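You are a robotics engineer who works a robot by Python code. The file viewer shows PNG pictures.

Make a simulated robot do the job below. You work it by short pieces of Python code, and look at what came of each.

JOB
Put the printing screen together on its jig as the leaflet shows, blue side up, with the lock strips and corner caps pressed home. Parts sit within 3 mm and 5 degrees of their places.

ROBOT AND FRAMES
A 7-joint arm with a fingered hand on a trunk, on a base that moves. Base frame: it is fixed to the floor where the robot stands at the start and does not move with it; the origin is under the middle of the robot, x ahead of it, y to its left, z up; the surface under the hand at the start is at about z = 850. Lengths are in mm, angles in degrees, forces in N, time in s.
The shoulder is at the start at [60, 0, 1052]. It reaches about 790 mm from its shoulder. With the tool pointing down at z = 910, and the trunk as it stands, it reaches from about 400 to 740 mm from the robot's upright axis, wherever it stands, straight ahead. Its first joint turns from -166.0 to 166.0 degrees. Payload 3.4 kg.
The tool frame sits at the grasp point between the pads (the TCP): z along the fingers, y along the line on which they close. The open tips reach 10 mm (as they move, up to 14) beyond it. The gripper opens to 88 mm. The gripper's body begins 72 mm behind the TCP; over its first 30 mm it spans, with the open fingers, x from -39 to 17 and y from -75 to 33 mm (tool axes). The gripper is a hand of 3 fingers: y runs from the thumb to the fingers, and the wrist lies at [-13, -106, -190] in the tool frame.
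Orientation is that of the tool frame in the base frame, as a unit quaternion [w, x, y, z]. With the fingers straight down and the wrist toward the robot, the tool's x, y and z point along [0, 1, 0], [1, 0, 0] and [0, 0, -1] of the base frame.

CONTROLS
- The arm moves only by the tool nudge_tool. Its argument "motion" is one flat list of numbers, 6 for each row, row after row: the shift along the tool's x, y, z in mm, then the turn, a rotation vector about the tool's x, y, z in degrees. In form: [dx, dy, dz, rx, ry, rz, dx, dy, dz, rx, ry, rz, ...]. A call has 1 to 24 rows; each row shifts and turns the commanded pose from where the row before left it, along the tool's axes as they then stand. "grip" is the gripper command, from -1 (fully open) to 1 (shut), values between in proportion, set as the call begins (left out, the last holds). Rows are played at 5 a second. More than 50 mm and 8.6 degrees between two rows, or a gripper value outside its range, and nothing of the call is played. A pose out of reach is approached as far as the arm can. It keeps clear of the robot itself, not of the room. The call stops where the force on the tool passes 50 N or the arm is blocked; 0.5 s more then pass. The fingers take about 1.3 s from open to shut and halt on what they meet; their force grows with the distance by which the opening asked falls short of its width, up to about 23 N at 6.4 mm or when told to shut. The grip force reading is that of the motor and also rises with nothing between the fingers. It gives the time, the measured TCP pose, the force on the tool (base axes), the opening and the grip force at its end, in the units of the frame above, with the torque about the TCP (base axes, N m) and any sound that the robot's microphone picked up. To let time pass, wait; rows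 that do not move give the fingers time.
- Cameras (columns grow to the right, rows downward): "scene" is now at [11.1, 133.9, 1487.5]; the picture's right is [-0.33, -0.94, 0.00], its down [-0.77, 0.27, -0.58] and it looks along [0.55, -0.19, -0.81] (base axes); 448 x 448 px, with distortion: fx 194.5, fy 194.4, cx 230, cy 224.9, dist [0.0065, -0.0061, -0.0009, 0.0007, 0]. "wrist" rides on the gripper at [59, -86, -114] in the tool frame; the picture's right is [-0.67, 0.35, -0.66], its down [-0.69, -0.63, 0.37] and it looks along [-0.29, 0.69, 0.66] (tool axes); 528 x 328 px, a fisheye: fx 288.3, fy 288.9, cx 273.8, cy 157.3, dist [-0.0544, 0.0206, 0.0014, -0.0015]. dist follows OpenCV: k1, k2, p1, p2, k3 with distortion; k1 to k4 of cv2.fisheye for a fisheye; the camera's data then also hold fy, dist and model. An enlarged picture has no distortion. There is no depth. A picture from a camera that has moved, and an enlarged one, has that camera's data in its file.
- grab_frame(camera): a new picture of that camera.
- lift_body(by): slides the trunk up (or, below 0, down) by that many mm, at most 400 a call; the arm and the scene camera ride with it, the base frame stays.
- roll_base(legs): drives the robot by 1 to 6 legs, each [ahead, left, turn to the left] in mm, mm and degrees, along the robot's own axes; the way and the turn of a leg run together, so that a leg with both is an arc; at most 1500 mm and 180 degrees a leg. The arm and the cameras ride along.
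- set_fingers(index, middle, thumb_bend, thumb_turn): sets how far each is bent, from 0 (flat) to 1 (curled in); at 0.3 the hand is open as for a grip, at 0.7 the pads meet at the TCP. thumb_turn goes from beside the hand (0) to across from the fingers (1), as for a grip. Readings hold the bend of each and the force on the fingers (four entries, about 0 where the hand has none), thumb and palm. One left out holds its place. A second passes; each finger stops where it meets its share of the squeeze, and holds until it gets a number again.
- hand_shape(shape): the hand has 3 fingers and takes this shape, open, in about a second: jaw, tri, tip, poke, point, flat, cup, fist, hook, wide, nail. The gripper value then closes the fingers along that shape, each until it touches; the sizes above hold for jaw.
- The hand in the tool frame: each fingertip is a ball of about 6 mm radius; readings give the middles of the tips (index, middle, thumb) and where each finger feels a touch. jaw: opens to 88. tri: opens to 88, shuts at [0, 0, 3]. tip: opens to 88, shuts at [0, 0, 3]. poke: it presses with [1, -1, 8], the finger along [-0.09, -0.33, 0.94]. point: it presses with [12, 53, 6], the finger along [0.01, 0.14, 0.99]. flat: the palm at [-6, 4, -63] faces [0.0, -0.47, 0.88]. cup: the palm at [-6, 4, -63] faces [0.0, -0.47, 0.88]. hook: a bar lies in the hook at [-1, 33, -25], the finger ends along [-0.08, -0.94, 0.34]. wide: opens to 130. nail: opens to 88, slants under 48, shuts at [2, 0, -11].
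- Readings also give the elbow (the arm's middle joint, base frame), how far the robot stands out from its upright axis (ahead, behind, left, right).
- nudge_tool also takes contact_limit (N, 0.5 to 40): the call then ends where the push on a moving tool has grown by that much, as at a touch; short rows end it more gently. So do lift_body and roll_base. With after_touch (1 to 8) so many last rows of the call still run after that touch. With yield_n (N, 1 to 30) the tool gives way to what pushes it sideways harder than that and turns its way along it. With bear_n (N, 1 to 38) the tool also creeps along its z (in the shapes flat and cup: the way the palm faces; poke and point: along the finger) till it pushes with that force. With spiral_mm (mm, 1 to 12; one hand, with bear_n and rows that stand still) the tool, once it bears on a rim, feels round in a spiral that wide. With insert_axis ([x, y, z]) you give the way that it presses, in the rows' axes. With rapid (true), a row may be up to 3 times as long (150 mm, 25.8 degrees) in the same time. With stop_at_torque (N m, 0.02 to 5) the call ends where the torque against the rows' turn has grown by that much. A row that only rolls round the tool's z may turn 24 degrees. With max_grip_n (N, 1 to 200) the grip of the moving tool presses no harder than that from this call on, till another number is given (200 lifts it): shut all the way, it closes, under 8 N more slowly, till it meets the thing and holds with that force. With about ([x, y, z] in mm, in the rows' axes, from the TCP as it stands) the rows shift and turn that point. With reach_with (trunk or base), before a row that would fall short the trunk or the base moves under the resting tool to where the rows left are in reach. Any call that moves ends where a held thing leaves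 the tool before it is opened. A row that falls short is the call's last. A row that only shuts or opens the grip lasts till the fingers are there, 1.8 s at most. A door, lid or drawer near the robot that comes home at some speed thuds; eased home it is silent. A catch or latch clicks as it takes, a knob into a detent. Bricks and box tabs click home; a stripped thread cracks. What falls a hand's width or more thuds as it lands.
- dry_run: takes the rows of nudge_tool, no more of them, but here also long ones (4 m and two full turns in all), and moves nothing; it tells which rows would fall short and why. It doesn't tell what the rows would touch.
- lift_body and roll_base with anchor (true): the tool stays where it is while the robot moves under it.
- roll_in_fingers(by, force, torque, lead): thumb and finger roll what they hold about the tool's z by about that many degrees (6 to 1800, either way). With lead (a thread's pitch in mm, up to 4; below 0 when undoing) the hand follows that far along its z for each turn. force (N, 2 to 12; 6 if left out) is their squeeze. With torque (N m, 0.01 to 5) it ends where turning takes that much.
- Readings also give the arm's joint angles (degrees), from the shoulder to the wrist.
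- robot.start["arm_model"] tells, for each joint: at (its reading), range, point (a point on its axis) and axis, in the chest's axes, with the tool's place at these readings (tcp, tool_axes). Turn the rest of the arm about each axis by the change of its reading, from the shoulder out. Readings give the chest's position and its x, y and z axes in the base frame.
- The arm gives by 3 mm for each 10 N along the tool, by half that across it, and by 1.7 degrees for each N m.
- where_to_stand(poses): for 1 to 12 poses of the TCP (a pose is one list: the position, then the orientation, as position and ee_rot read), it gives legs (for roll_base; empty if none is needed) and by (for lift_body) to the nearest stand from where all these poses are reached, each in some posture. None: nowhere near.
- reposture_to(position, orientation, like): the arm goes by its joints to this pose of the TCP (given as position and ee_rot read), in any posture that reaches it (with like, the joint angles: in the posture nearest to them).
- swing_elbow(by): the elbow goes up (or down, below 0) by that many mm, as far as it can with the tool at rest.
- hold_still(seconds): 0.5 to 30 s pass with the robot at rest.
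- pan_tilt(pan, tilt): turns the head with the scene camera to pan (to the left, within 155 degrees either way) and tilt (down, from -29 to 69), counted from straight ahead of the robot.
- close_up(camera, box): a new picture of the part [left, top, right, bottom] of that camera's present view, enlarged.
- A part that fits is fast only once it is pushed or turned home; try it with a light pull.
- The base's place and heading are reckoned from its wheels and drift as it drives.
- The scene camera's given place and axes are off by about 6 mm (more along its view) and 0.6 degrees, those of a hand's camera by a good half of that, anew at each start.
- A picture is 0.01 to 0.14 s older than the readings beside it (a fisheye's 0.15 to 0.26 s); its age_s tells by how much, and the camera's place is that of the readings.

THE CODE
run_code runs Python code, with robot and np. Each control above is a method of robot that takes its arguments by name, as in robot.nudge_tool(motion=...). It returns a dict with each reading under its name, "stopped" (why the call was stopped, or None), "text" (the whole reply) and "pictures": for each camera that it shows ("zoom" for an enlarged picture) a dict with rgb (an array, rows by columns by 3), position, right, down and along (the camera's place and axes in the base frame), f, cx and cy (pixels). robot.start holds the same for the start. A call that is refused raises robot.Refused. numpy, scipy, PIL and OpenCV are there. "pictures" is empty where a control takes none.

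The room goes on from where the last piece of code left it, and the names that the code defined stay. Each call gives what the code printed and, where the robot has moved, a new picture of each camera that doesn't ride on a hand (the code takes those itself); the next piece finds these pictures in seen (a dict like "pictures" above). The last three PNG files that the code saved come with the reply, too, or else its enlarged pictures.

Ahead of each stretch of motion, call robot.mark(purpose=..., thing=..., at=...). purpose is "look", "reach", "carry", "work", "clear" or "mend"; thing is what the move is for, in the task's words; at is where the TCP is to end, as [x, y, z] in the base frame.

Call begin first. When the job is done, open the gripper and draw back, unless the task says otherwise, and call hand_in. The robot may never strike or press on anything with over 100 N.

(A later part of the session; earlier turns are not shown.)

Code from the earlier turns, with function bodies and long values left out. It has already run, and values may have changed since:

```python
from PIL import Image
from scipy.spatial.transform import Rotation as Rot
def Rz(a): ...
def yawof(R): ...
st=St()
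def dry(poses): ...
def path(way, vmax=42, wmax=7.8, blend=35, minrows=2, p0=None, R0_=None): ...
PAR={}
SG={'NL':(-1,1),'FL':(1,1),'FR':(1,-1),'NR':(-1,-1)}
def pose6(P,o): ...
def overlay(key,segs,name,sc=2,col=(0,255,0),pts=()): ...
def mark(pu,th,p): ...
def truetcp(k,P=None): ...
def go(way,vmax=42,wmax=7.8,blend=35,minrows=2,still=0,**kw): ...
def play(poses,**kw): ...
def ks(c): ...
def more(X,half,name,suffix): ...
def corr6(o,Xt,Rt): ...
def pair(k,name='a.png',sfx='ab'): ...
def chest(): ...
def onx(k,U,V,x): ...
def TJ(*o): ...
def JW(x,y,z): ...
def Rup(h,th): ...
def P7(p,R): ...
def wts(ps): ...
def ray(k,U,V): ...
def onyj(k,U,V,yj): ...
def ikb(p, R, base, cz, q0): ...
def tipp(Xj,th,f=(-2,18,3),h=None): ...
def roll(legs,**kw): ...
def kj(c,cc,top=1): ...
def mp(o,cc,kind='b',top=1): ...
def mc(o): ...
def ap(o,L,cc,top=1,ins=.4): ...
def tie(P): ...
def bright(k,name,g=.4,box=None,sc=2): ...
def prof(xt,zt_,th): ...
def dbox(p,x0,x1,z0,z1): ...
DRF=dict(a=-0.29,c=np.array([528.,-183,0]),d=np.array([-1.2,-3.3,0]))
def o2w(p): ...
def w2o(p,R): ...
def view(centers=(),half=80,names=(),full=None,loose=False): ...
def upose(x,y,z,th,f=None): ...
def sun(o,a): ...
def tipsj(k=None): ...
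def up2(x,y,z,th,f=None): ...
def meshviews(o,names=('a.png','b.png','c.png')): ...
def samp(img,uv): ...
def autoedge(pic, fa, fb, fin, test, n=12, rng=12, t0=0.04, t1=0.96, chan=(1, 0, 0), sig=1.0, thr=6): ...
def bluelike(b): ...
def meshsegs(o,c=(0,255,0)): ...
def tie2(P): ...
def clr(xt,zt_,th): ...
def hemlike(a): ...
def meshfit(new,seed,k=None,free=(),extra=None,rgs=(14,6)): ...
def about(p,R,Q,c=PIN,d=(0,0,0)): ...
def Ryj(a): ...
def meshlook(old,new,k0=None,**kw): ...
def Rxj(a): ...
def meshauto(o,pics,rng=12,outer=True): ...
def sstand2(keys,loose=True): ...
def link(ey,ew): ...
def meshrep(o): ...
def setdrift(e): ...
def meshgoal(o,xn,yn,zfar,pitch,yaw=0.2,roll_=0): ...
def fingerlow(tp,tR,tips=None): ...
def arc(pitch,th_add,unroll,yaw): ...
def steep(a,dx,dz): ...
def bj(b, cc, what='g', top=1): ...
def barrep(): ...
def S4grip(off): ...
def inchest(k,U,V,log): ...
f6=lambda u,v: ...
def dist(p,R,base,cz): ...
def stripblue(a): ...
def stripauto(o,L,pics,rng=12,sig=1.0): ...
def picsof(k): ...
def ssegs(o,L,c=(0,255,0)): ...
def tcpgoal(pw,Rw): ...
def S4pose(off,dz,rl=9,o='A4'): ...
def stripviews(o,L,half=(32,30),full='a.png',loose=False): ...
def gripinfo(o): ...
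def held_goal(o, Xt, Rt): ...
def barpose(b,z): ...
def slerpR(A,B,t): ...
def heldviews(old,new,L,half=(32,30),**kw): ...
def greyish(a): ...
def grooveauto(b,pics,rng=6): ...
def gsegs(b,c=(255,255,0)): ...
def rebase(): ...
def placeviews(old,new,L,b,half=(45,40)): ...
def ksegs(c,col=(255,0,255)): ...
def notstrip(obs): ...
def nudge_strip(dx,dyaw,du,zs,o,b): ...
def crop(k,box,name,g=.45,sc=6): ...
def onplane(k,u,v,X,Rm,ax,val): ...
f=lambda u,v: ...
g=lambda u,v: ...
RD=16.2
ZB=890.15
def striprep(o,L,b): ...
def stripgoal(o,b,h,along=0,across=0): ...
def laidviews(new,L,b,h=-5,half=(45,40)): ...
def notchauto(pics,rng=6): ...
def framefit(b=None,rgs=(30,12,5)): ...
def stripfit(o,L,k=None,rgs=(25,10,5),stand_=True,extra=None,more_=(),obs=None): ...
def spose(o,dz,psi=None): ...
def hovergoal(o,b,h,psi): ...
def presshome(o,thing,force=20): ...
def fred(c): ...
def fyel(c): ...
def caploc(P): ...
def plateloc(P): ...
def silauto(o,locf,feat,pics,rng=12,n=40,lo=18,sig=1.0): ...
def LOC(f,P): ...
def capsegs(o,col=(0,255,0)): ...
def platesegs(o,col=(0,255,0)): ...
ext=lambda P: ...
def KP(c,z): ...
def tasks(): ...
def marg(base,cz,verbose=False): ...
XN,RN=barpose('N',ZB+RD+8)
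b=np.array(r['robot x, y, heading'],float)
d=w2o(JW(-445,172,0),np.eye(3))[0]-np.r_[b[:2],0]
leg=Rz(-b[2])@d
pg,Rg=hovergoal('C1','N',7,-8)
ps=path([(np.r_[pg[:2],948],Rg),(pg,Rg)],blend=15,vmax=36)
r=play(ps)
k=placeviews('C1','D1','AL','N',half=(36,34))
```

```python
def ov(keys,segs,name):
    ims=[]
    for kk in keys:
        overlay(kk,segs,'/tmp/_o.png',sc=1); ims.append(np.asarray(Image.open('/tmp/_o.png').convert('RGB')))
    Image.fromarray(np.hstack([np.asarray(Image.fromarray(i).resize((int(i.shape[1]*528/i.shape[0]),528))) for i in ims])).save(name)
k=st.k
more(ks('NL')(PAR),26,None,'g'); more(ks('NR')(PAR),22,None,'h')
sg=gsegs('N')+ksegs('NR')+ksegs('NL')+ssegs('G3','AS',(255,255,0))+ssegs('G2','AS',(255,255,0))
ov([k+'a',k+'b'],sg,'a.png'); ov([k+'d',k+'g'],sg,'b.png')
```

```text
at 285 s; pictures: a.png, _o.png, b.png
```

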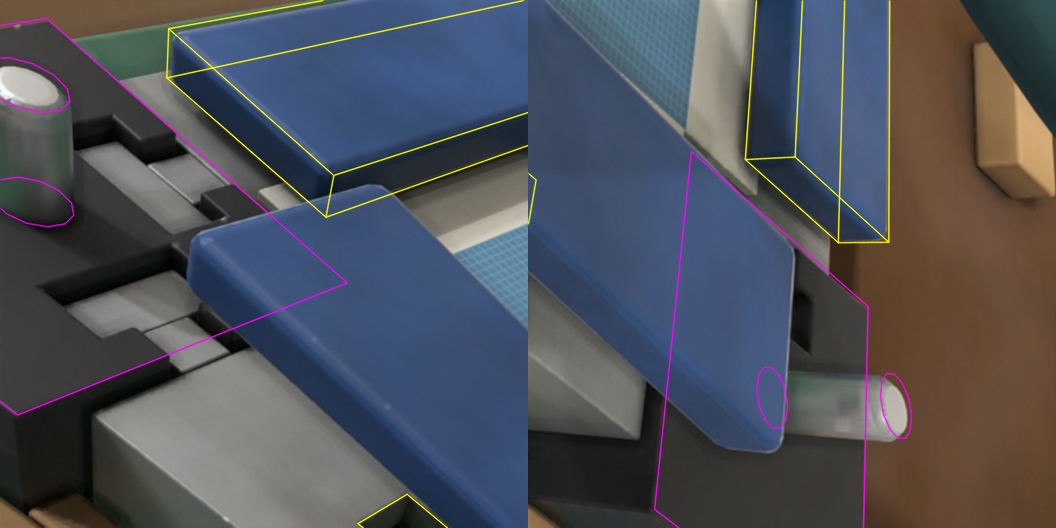

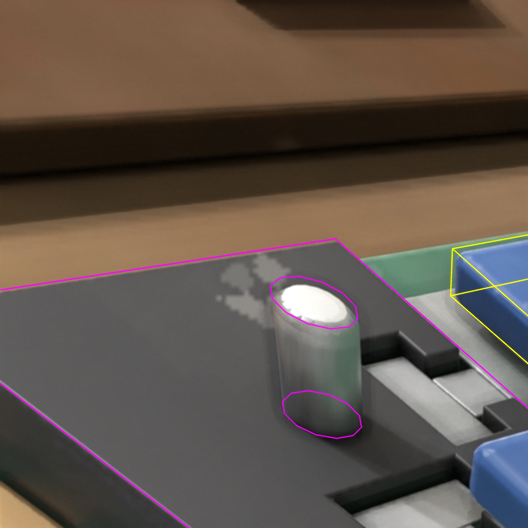

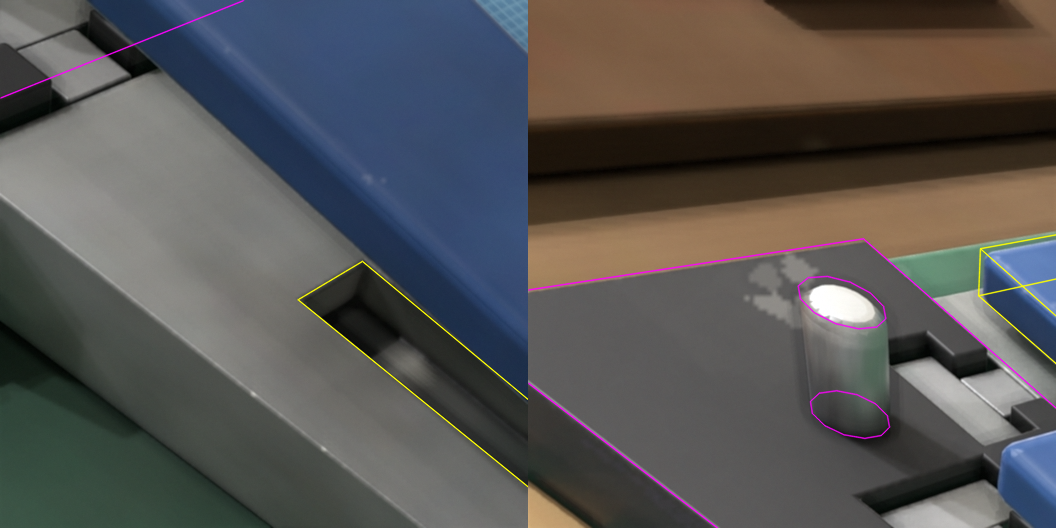

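```python
def ov(keys,segs,name):
    ims=[]
    for kk in keys:
        overlay(kk,segs,name,sc=1); ims.append(np.asarray(Image.open(name).convert('RGB')))
    Image.fromarray(np.hstack([np.asarray(Image.fromarray(i).resize((int(i.shape[1]*528/i.shape[0]),528))) for i in ims])).save(name)
rebase()
pg,Rg=stripgoal('D1','N',3.0); print(pg-st.cp)
mark('carry','long lock strip',pg)
r=go([(pg,Rg)],vmax=6,wmax=1.2,contact_limit=4)
k=placeviews('D1','E1','AL','N',half=(36,34)); framefit('N'); stripfit('E1','AL',stand_=False); striprep('E1','AL','N'); gripinfo('E1')
sg=gsegs('N')+ksegs('NR')+ksegs('NL')+ssegs('E1','AL')
ov([k+'a',k+'b'],sg,'b.png'); ov([k+'d',k+'e'],sg,'c.png')
```

```text
[ 0.9  0.1 -7.4]
t 286.2 stop: None | p [354.5 -56.1 909.3] yaw -6.0 tz [1.4 0.2] | F [0.0, 0.5, 0.2] T [0.0, 0.02, 0.0] w 17.0 g 11.8 | cmd-meas [1.4 0.4 0.9]
    ['touch: [[6.5, 9.3, 4.5], [-10.2, 10.2, 2.9], [-0.5, -13.8, 3.2]]', "joints allow a turn about the tool's z of: [240.0, -140.0]"]
view w109
e109_dx=-0.42(0.14), e109_dy=-1.42(0.21), e109_dz=-1.67(0.11), e109_rz=-0.83(0.08)
rms 0.27 []
mesh pts 57 notch pts 6 groove pts 13
E1_x=352.51(0.05), E1_y=-59.66(0.12), E1_z=907.58(0.08), E1_a=-2.99(0.05), E1_u=-0.64(0.07), E1_v=0.69(0.21)
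rms 0.35 []
118 in hand [-2.3 -2.2 -0.2]
rib ends vs groove (across, along, up) [[-9.01, -1.79, 0.11], [8.61, -1.0, 2.36]] dyaw 5.01 u -0.64 v 0.69 top z 907.58
tips in part frame [[16.6, 7.6, -4.2], [17.4, -7.7, -3.2], [-15.7, 3.7, -3.3]]
at 286 s; pictures: scene, a.png, b.png, c.png
```

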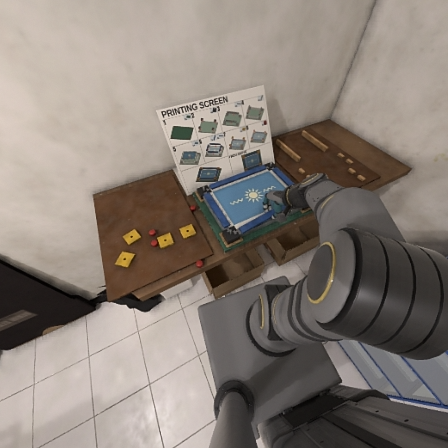

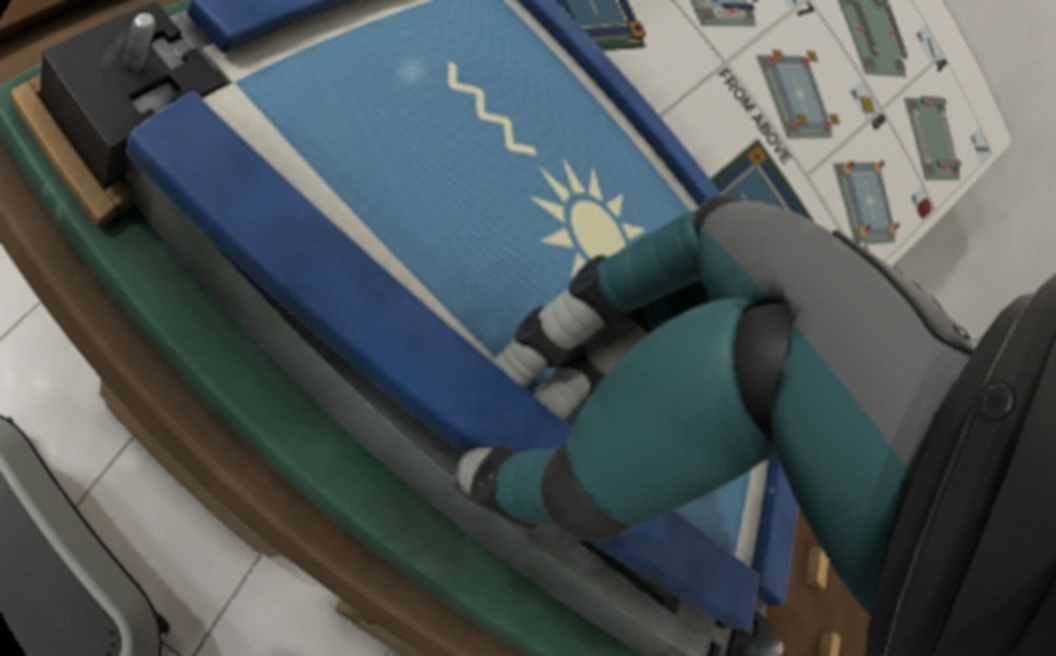

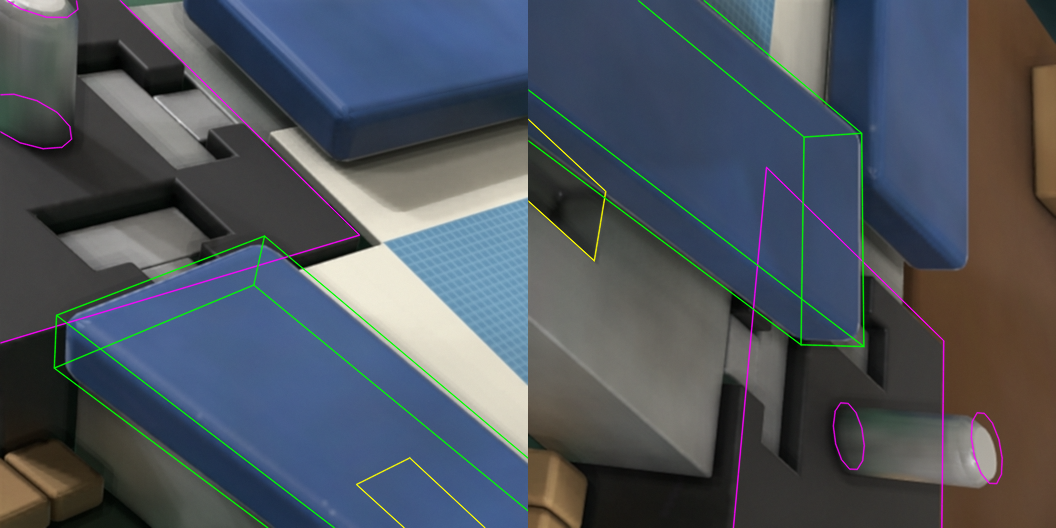

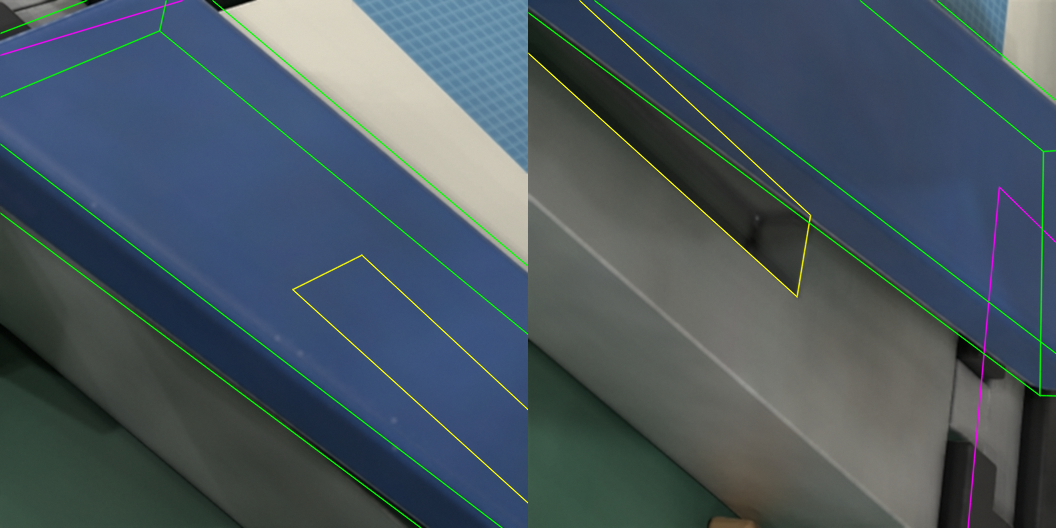

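```python
print(st.last['fingertips'],st.last['finger forces'])
rebase()
pg,Rg=stripgoal('E1','N',3.0); print(pg-st.cp)
mark('mend','long lock strip',pg)
p0,R0_=st.cp.copy(),st.cR.copy()
ps=[(p0+[0,0,1.5],R0_)]+[(p0+[0,0,1.5]+(pg-p0-[0,0,1.5])*t,slerpR(R0_,Rg,t)) for t in (.15,.4,.65,.88,1)]
r=play(ps,contact_limit=4); print(st.last['fingertips'],st.last['finger forces'])
k=placeviews('E1','F1','AL','N',half=(36,34)); framefit('N'); stripfit('F1','AL',stand_=False); striprep('F1','AL','N'); gripinfo('F1'); print(PAR['F1_a']-yawof(truetcp(st.k)[1]))
sg=gsegs('N')+ksegs('NR')+ksegs('NL')+ssegs('F1','AL')
ov([k+'a',k+'b'],sg,'b.png'); ov([k+'d',k+'e'],sg,'c.png')
```

```text
[[6.3, 13.7, 4.7], [-8.9, 15.6, 3.4], [0.2, -18.2, 2.6]] [9.0, 2.3, 0.0, 0.0, 11.7, 0.0]
[0.4 1.  1.8]
t 287.7 stop: None | p [357.3 -55.2 909.3] yaw -10.8 tz [1.9 0.7] | F [0.7, -0.7, -0.7] T [0.0, 0.02, 0.03] w 16.1 g 11.7 | cmd-meas [-0.8  0.6 -0.1]
    ['touch: [[4.8, 9.7, 4.5], [-10.2, 10.4, 2.8], [0.2, -14.7, 2.6]]', "joints allow a turn about the tool's z of: [240.0, -140.0]"]
[[4.5, 13.0, 4.3], [-9.5, 13.6, 2.6], [1.0, -18.0, 3.5]] [10.0, 1.6, 0.0, 0.0, 11.5, 0.0]
view w110
e110_dx=-1.00(0.15), e110_dy=-1.90(0.19), e110_dz=-0.98(0.10), e110_rz=-0.05(0.08)
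rms 0.29 []
mesh pts 51 notch pts 1 groove pts 5
F1_x=353.61(0.07), F1_y=-57.00(0.13), F1_z=907.66(0.08), F1_a=-8.62(0.05), F1_u=1.01(0.07), F1_v=-1.23(0.20)
rms 0.33 []
112 in hand [-1.  -2.   0.9]
rib ends vs groove (across, along, up) [[2.0, 1.84, 3.09], [-0.07, 1.89, -0.46]] dyaw -0.60 u 1.01 v -1.23 top z 907.66
tips in part frame [[15.2, 5.0, -3.3], [15.2, -9.0, -1.5], [-15.9, 2.7, -2.8]]
2.2160640926588986
at 288 s; pictures: scene, a.png, b.png, c.png
```

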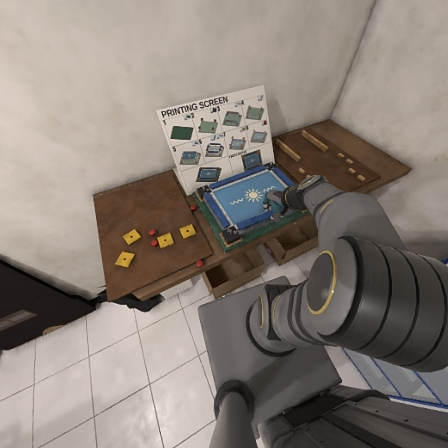

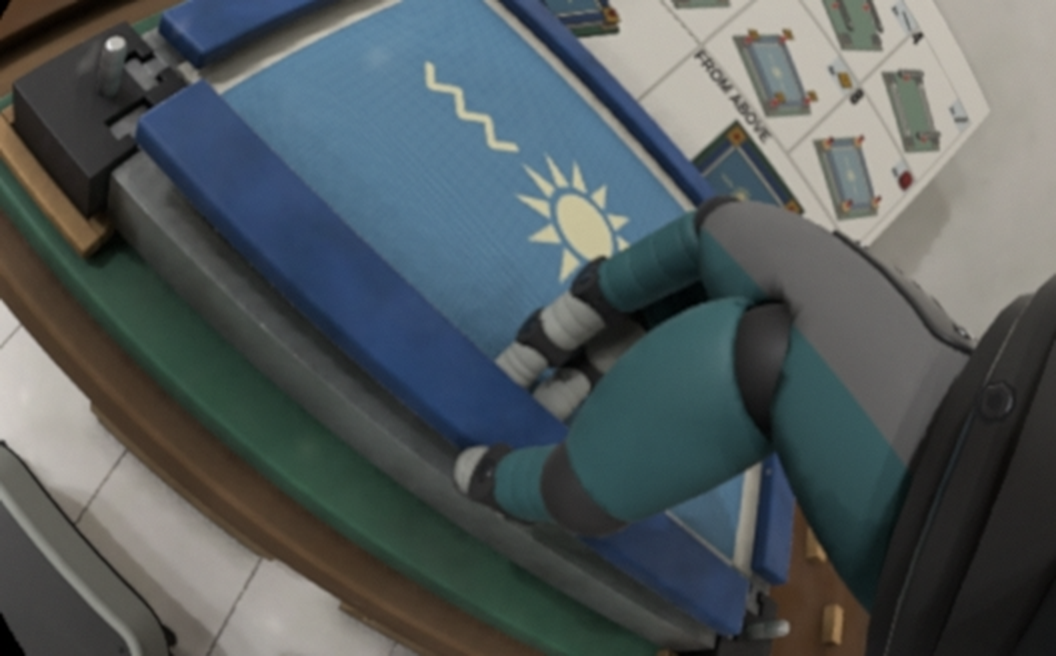

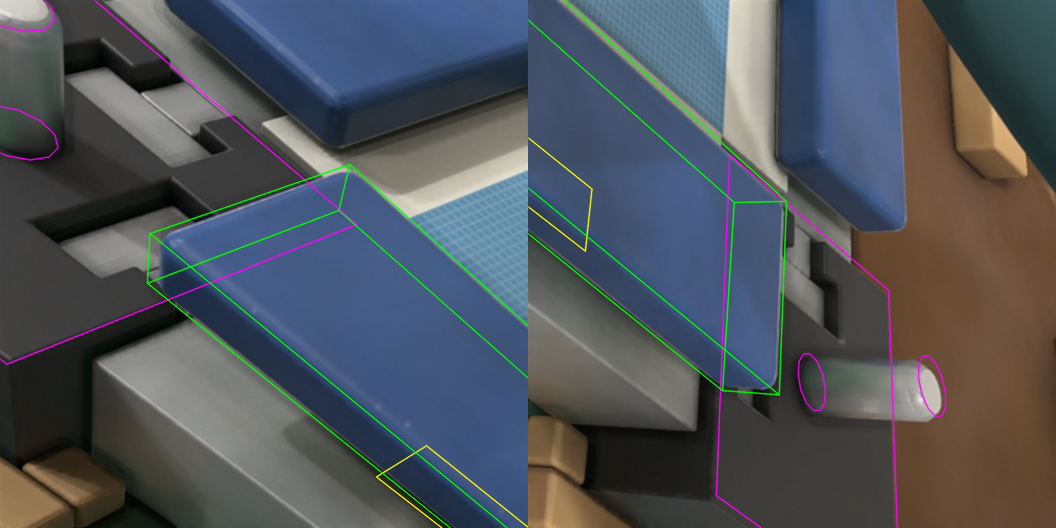

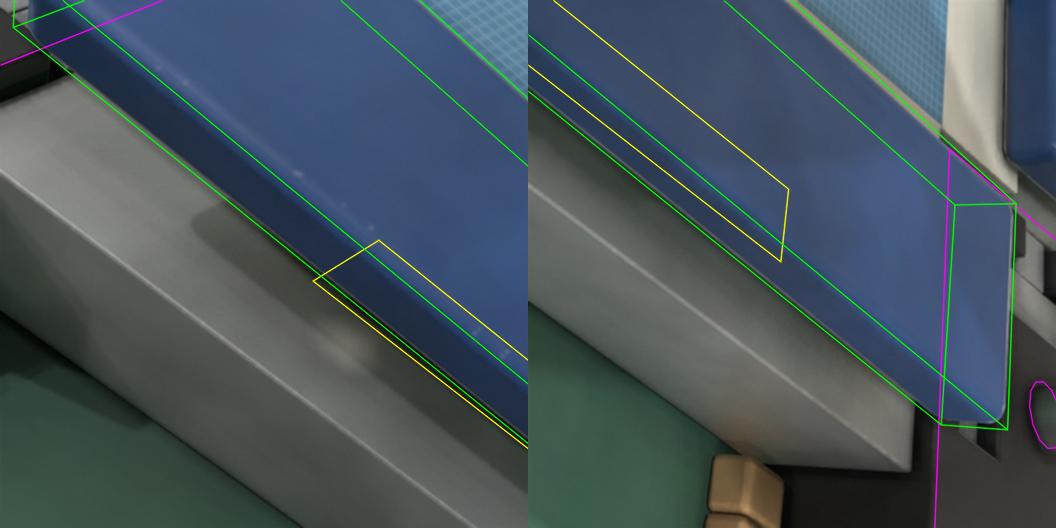

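```python
rebase()
X,Rt=barpose('N',ZB+RD-0.3); Rt2=Rt@Rot.from_euler('x',0.9,degrees=True).as_matrix()
pg,Rg=corr6('F1',X+Rt@[0,.3,0],Rt2); print(pg-st.cp)
mark('carry','long lock strip',pg)
p0,R0_=st.cp.copy(),st.cR.copy()
ps=[(np.r_[(p0+(pg-p0)*t)[:2],p0[2]+(pg-p0)[2]*t*t],slerpR(R0_,Rg,t)) for t in (.3,.7,1)]
r=play(ps,contact_limit=4); print(st.last['fingertips'],st.last['finger forces'])
k=placeviews('F1','G1','AL','N',half=(36,34)); framefit('N'); stripfit('G1','AL',stand_=False); striprep('G1','AL','N'); gripinfo('G1'); print(PAR['G1_a']-yawof(truetcp(st.k)[1]))
sg=gsegs('N')+ksegs('NR')+ksegs('NL')+ssegs('G1','AL')
ov([k+'a',k+'b'],sg,'b.png')
```

```text
[-0.8 -1.2 -1.7]
t 288.7 stop: None | p [354.9 -56.4 907.4] yaw -10.4 tz [0.8 0.5] | F [0.7, 0.5, 1.6] T [0.0, -0.03, -0.02] w 16.2 g 12.5 | cmd-meas [ 1.2  0.9 -0.4]
    ['touch: [[4.5, 10.4, 3.7], [-8.5, 10.0, 2.8], [0.6, -13.9, 2.6]]', "joints allow a turn about the tool's z of: [240.0, -140.0]"]
[[4.5, 13.0, 4.3], [-9.5, 13.6, 2.6], [1.0, -18.0, 3.5]] [10.4, 1.8, 0.0, 0.1, 11.6, 0.1]
view w111
e111_dx=0.03(0.11), e111_dy=-1.29(0.15), e111_dz=-0.47(0.09), e111_rz=-0.53(0.06)
rms 0.32 []
mesh pts 49 notch pts 12 groove pts 11
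G1_x=352.76(0.07), G1_y=-57.51(0.13), G1_z=906.97(0.07), G1_a=-12.07(0.05), G1_u=0.09(0.07), G1_v=-0.20(0.18)
rms 0.29 []
120 in hand [-0.6 -2.   0.7]
rib ends vs groove (across, along, up) [[6.86, 1.07, 0.77], [-7.29, 1.57, 0.47]] dyaw -4.03 u 0.09 v -0.20 top z 906.97
tips in part frame [[14.9, 5.4, -3.4], [15.8, -8.6, -1.8], [-16.0, 1.3, -3.0]]
-1.1646677667785426
at 289 s; pictures: scene, a.png, b.png
```

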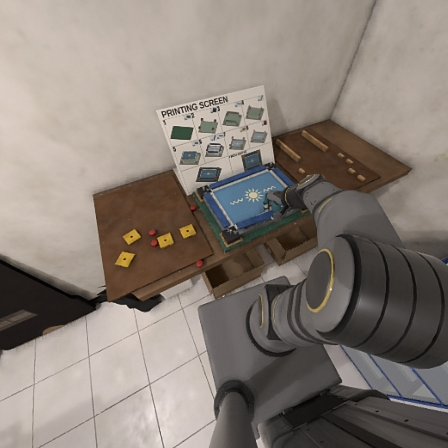

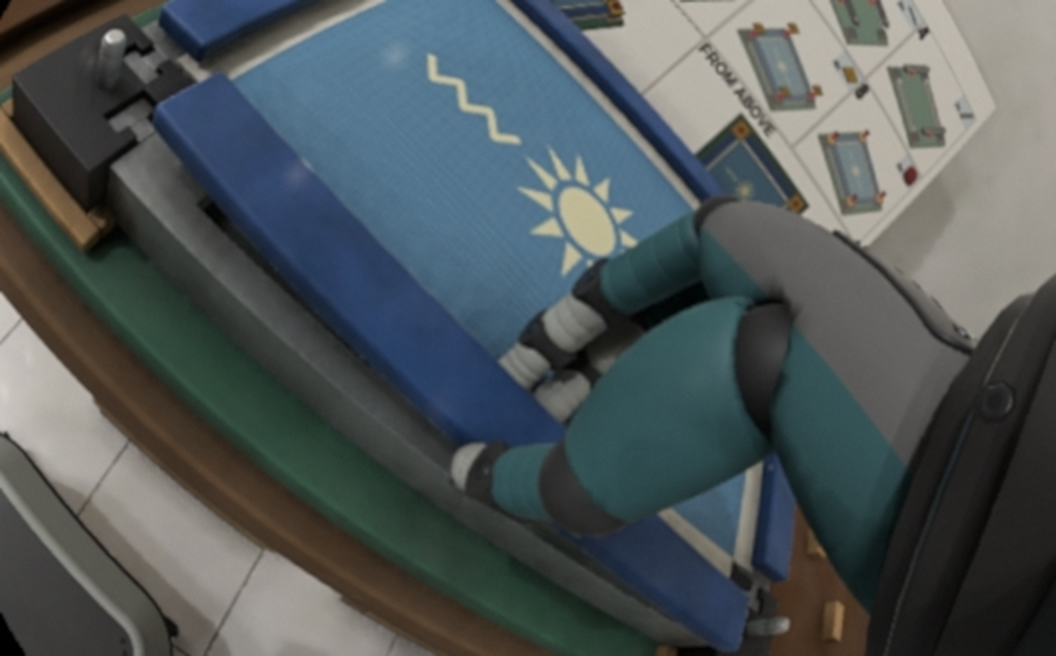

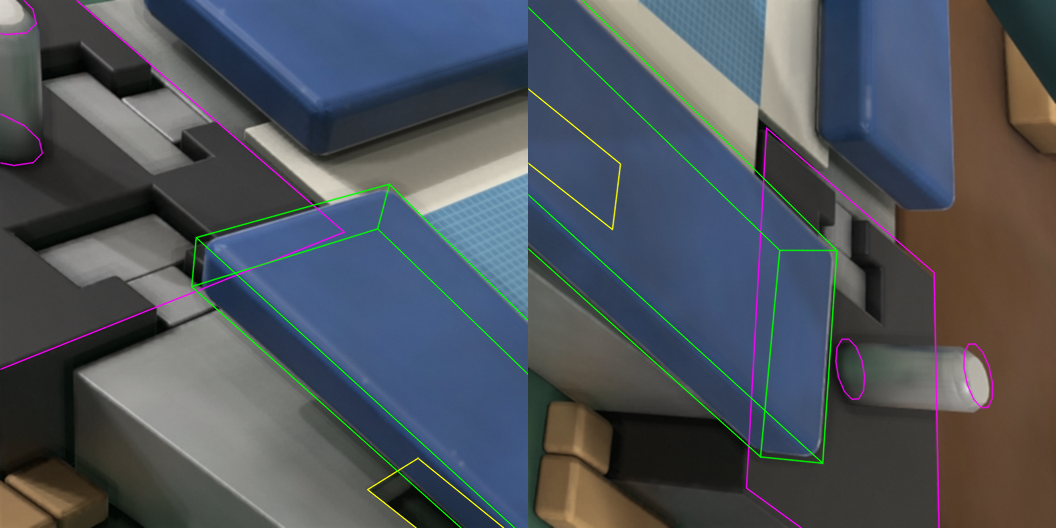

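```python
rebase()
Xb,Rb=barpose('N',ZB); X,Rm=pose6(PAR,'G1'); c=w2o(X,Rm)[0]
p0,R0_=st.cp.copy(),st.cR.copy(); ps=[]
for i,t in enumerate(np.linspace(0,1,9)[1:]):
    Q=Rz(4.2*t); ps.append((c+Q@(p0-c)+Rb@[.2,-1.3,0]*min(1,3*t)+[0,0,-.2],Q@R0_))
mark('mend','long lock strip',ps[-1][0])
r=play(ps,contact_limit=5); print(st.last['fingertips'],st.last['finger forces'])
k=placeviews('G1','H1','AL','N',half=(36,34)); framefit('N'); stripfit('H1','AL',stand_=False); striprep('H1','AL','N'); gripinfo('H1'); print(PAR['H1_a']-yawof(truetcp(st.k)[1]))
sg=gsegs('N')+ksegs('NR')+ksegs('NL')+ssegs('H1','AL')
ov([k+'a',k+'b'],sg,'b.png')
```

```text
t 290.6 stop: None | p [356.1 -57.1 908.3] yaw -6.2 tz [0.2 0.8] | F [0.4, 0.2, -0.5] T [0.02, -0.03, 0.01] w 17.1 g 12.4 | cmd-meas [-0.1  0.6 -0.8]
    ['touch: [[5.4, 9.8, 4.9], [-9.5, 9.9, 2.8], [1.7, -14.1, 3.3]]', "joints allow a turn about the tool's z of: [240.0, -140.0]"]
[[4.5, 13.0, 4.3], [-9.5, 13.6, 2.6], [1.0, -18.0, 3.5]] [9.6, 1.8, 0.1, 0.1, 11.4, 0.1]
view w112
e112_dx=-0.90(0.10), e112_dy=-1.79(0.21), e112_dz=-0.65(0.10), e112_rz=-1.06(0.07)
rms 0.32 []
mesh pts 81 notch pts 5 groove pts 1
H1_x=351.84(0.06), H1_y=-60.59(0.12), H1_z=906.91(0.08), H1_a=-7.09(0.05), H1_u=1.09(0.07), H1_v=0.42(0.19)
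rms 0.33 []
120 in hand [-1.9 -2.3  0.3]
rib ends vs groove (across, along, up) [[-2.71, -1.6, 2.47], [0.64, -1.54, -1.35]] dyaw 0.96 u 1.09 v 0.42 top z 906.91
tips in part frame [[15.3, 6.4, -3.9], [15.9, -7.6, -2.1], [-15.7, 2.9, -3.5]]
0.14612773001698098
at 291 s; pictures: scene, a.png, b.png
```

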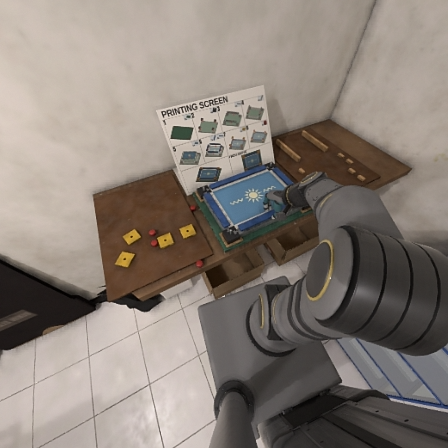

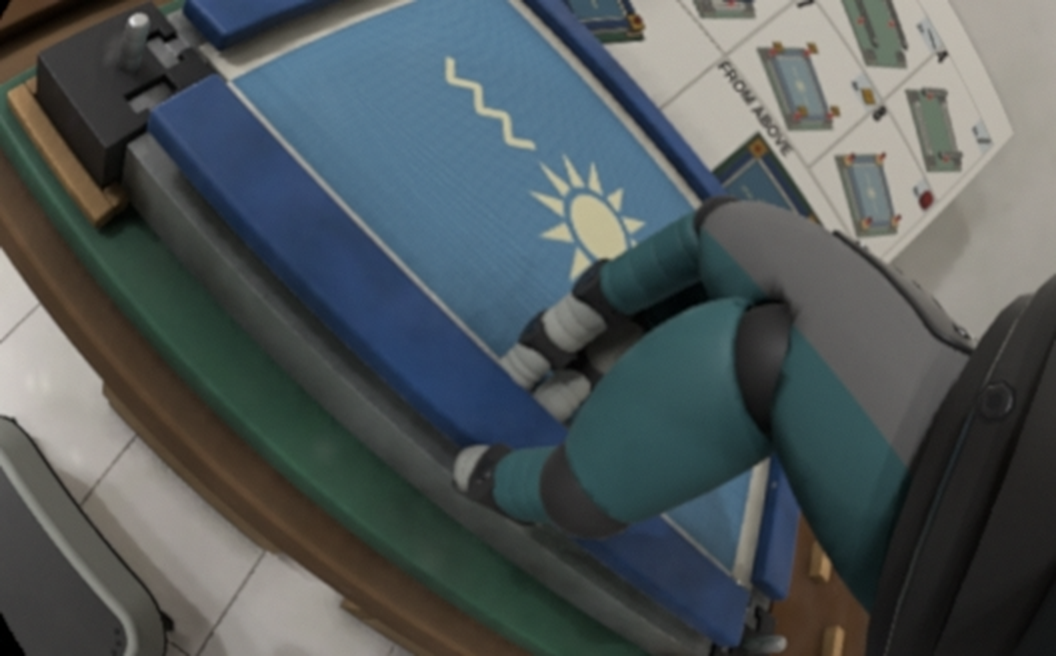

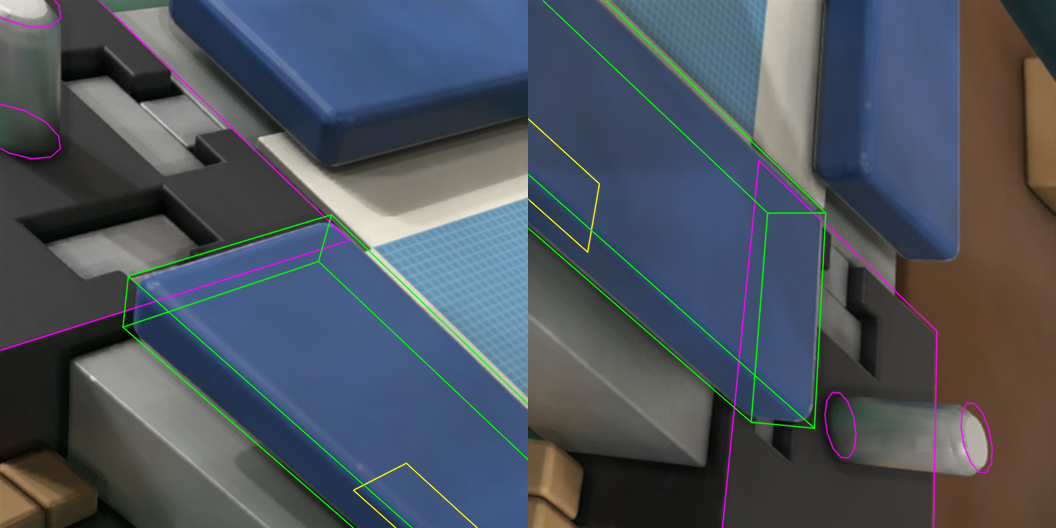

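```python
rebase()
X,Rm=pose6(PAR,'H1'); c=w2o(X,Rm)[0]
p0,R0_=st.cp.copy(),st.cR.copy(); ps=[]
for t,dz in ((.35,-.2),(.7,-.4),(1,-.7),(1,-1.5),(1,-2.3)):
    Q=Rz(-0.85*t); ps.append((c+Q@(p0-c)+Rb@[1.0,0.9,0]*t+[0,0,dz],Q@R0_))
mark('carry','long lock strip',ps[-1][0])
r=play(ps,contact_limit=4); print(st.last['fingertips'],st.last['finger forces'])
k=placeviews('H1','I1','AL','N',half=(36,34)); framefit('N'); stripfit('I1','AL',stand_=False); striprep('I1','AL','N'); gripinfo('I1'); print(PAR['I1_a']-yawof(truetcp(st.k)[1]))
sg=gsegs('N')+ksegs('NR')+ksegs('NL')+ssegs('I1','AL')
ov([k+'a',k+'b'],sg,'b.png')
```

```text
t 291.9 stop: None | p [357.6 -55.9 906.3] yaw -6.6 tz [0.3 0.7] | F [-0.2, -0.6, 2.6] T [0.03, 0.02, 0.02] w 17.1 g 11.4 | cmd-meas [-0.9 -0.4 -1.4]
    ['touch: [[5.2, 10.8, 4.3], [-10.5, 10.2, 3.1], [0.2, -14.2, 3.5]]', "joints allow a turn about the tool's z of: [240.0, -140.0]"]
[[4.5, 13.0, 4.3], [-9.5, 13.6, 2.6], [0.2, -17.3, 2.5]] [9.4, 1.8, 0.1, 0.0, 11.8, 0.1]
view w113
e113_dx=-1.41(0.12), e113_dy=-1.96(0.15), e113_dz=-0.70(0.08), e113_rz=-0.47(0.06)
rms 0.54 [('w113b', 'auto', [-5.2, 0.0])]
mesh pts 65 notch pts 4 groove pts 0
I1_x=353.08(0.06), I1_y=-60.28(0.13), I1_z=906.41(0.08), I1_a=-6.51(0.05), I1_u=0.21(0.07), I1_v=1.37(0.20)
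rms 0.48 [('w113b', 'auto', [-5.2, 0.0])]
118 in hand [-2.3 -2.4 -0.4]
rib ends vs groove (across, along, up) [[-2.81, -1.38, 0.43], [2.57, -1.31, -0.29]] dyaw 1.53 u 0.21 v 1.37 top z 906.41
tips in part frame [[15.7, 6.7, -4.2], [16.1, -7.3, -2.6], [-14.7, 2.7, -3.3]]
0.631316549895752
at 292 s; pictures: scene, a.png, b.png
```

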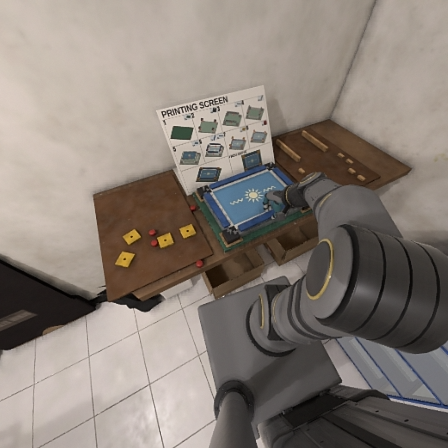

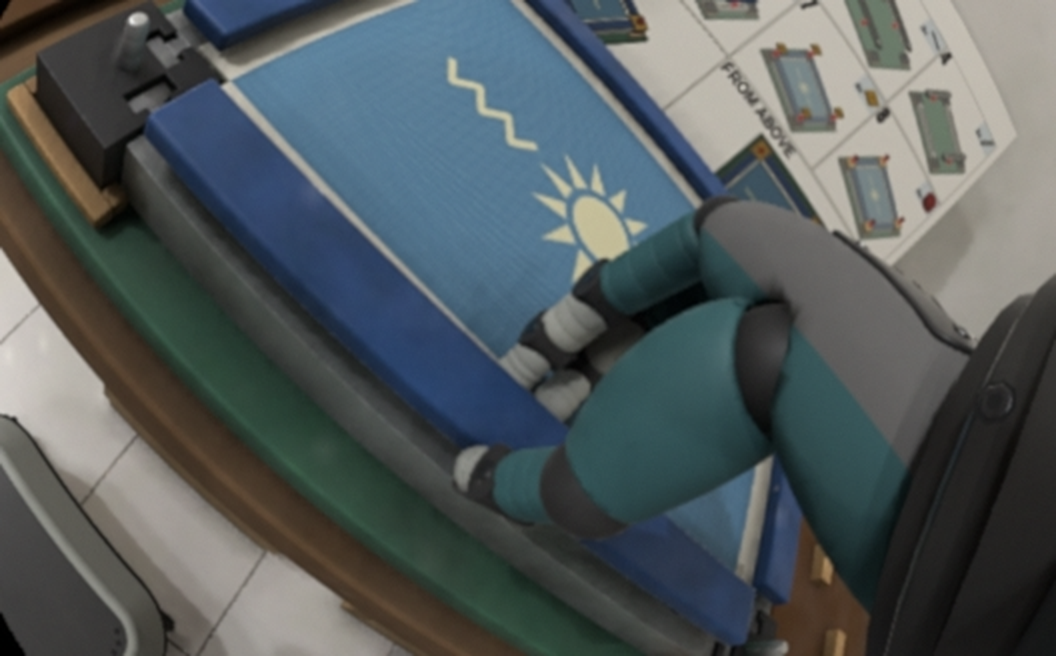

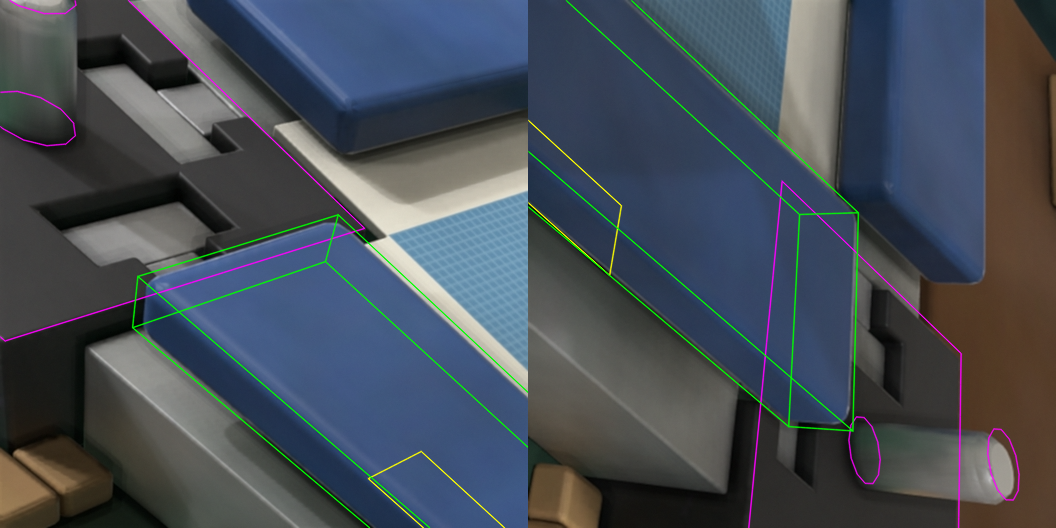

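```python
rebase()
X,Rm=pose6(PAR,'I1'); c=w2o(X,Rm)[0]
p0,R0_=st.cp.copy(),st.cR.copy(); ps=[]
for i,t in enumerate(np.linspace(0,1,8)[1:]):
    Q=Rz(-2.3*t); ps.append((c+Q@(p0-c)+Rb@[0,1.5,0]*min(1,2.4*t)+[0,0,-.5*t],Q@R0_))
r=play(ps,contact_limit=5); print(st.last['fingertips'],st.last['finger forces'])
k=placeviews('I1','J1','AL','N',half=(36,34)); framefit('N'); stripfit('J1','AL',stand_=False); striprep('J1','AL','N'); gripinfo('J1'); print(PAR['J1_a']-yawof(truetcp(st.k)[1]))
sg=gsegs('N')+ksegs('NR')+ksegs('NL')+ssegs('J1','AL')
ov([k+'a',k+'b'],sg,'b.png')
```

```text
t 293.7 stop: None | p [355.9 -54.5 906.2] yaw -9.2 tz [0.5 1. ] | F [0.7, -0.7, 3.3] T [-0.01, 0.02, 0.02] w 17.1 g 12.0 | cmd-meas [ 1.4 -0.4 -0.7]
    ['touch: [[5.3, 8.1, 3.8], [-10.4, 9.9, 3.4], [0.7, -14.1, 2.9]]', "joints allow a turn about the tool's z of: [240.0, -140.0]"]
[[4.5, 13.0, 4.3], [-9.5, 13.6, 2.6], [-1.3, -18.1, 1.9]] [9.3, 2.6, 0.1, 0.1, 11.7, 0.0]
view w114
e114_dx=-0.54(0.14), e114_dy=-2.89(0.21), e114_dz=-0.21(0.11), e114_rz=-0.06(0.08)
rms 0.5 [('w114', 'auto', [-4.2, 0.0])]
mesh pts 66 notch pts 4 groove pts 0
J1_x=352.55(0.06), J1_y=-60.23(0.12), J1_z=906.74(0.07), J1_a=-6.46(0.05), J1_u=0.43(0.07), J1_v=0.90(0.19)
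rms 0.45 [('w114', 'auto', [-4.2, 0.0])]
126 in hand [-2.9 -2.4 -0.6]
rib ends vs groove (across, along, up) [[-3.29, -1.34, 1.14], [2.26, -1.26, -0.36]] dyaw 1.58 u 0.43 v 0.90 top z 906.74
tips in part frame [[15.8, 6.7, -4.4], [15.7, -7.3, -2.9], [-15.6, 2.4, -2.9]]
2.8104472784405905
at 294 s; pictures: scene, a.png, b.png
```

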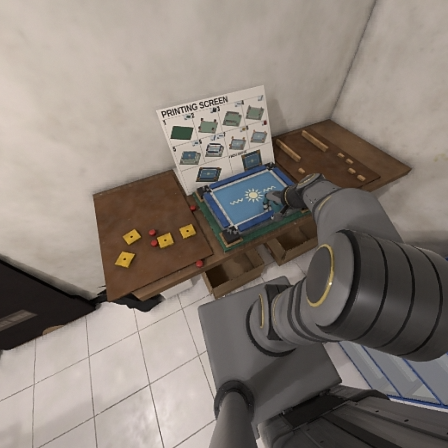

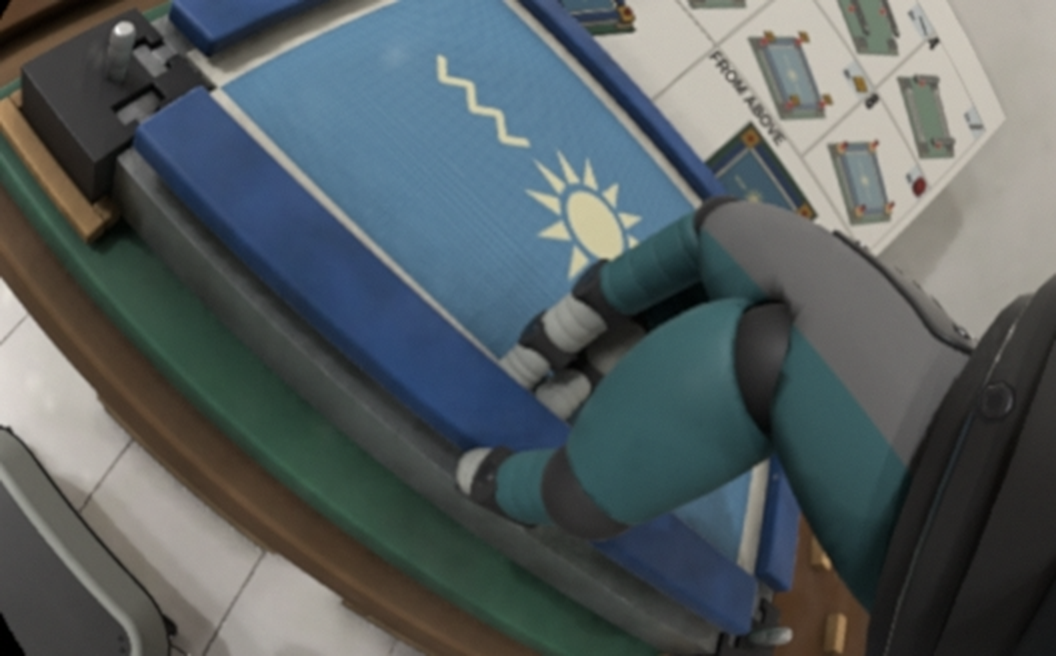

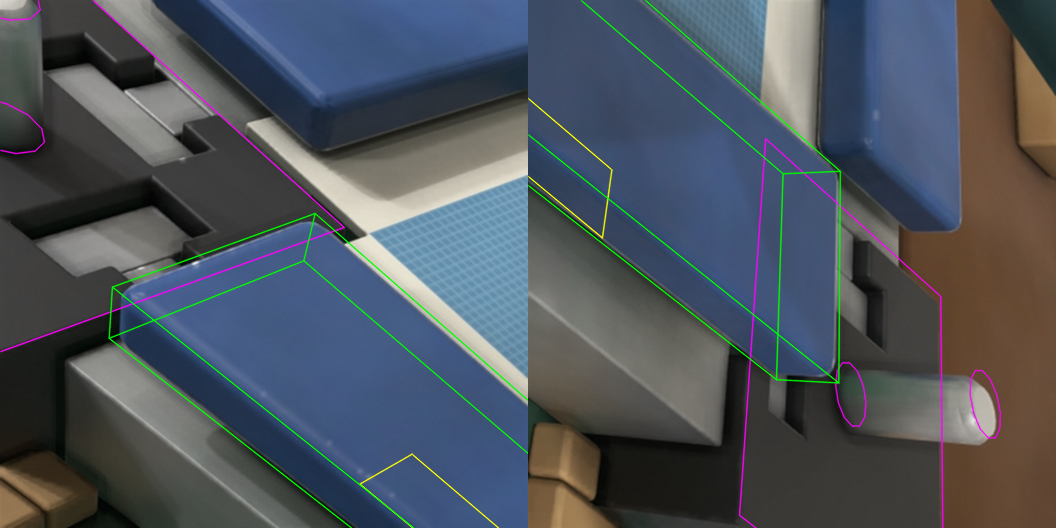

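```python
rebase()
X,Rm=pose6(PAR,'J1'); c=w2o(X,Rm)[0]
p0,R0_=st.cp.copy(),st.cR.copy(); ps=[]
for i,t in enumerate(np.linspace(0,1,7)[1:]):
    Q=Rz(-1.6*t); ps.append((c+Q@(p0-c)+Rb@[.3,.7,0]*min(1,2*t)+[0,0,1.3*t],Q@R0_))
r=play(ps+[ps[-1]]*2); print(st.last['fingertips'],st.last['finger forces'])
k=placeviews('J1','K1','AL','N',half=(36,34)); framefit('N'); stripfit('K1','AL',stand_=False); striprep('K1','AL','N'); gripinfo('K1'); print(PAR['K1_a']-yawof(truetcp(st.k)[1]))
sg=gsegs('N')+ksegs('NR')+ksegs('NL')+ssegs('K1','AL')
ov([k+'a',k+'b'],sg,'b.png')
```

```text
t 295.3 stop: None | p [356.3 -53.8 905.7] yaw -10.6 tz [0.6 0.8] | F [-0.6, -0.8, -1.6] T [0.0, 0.0, 0.02] w 17.1 g 12.2 | cmd-meas [ 0.7 -1.3  1.8]
    ['mean force: [-0.58, -0.07, 0.11]', 'touch: [[5.5, 8.7, 4.7], [-10.6, 9.5, 2.8], [-0.4, -15.5, 3.4]]', "joints allow a turn about the tool's z of: [240.0, -140.0]"]
[[5.5, 11.6, 4.7], [-9.5, 13.6, 2.6], [0.3, -18.0, 2.1]] [9.0, 2.0, 0.1, 0.1, 11.7, 0.0]
view w115
e115_dx=-0.06(0.08), e115_dy=-1.79(0.14), e115_dz=-0.34(0.08), e115_rz=-0.47(0.05)
rms 0.28 []
mesh pts 78 notch pts 10 groove pts 0
K1_x=353.58(0.06), K1_y=-58.47(0.12), K1_z=904.60(0.07), K1_a=-8.02(0.04), K1_u=-0.10(0.07), K1_v=0.68(0.19)
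rms 0.27 []
126 in hand [-2.5 -2.5  0. ]
rib ends vs groove (across, along, up) [[0.28, 0.44, -1.92], [0.36, 0.44, -1.58]] dyaw 0.02 u -0.10 v 0.68 top z 904.60
tips in part frame [[14.6, 7.3, -4.2], [15.7, -7.8, -2.3], [-15.3, 3.6, -2.3]]
3.0586119372856455
at 295 s; pictures: scene, a.png, b.png
```

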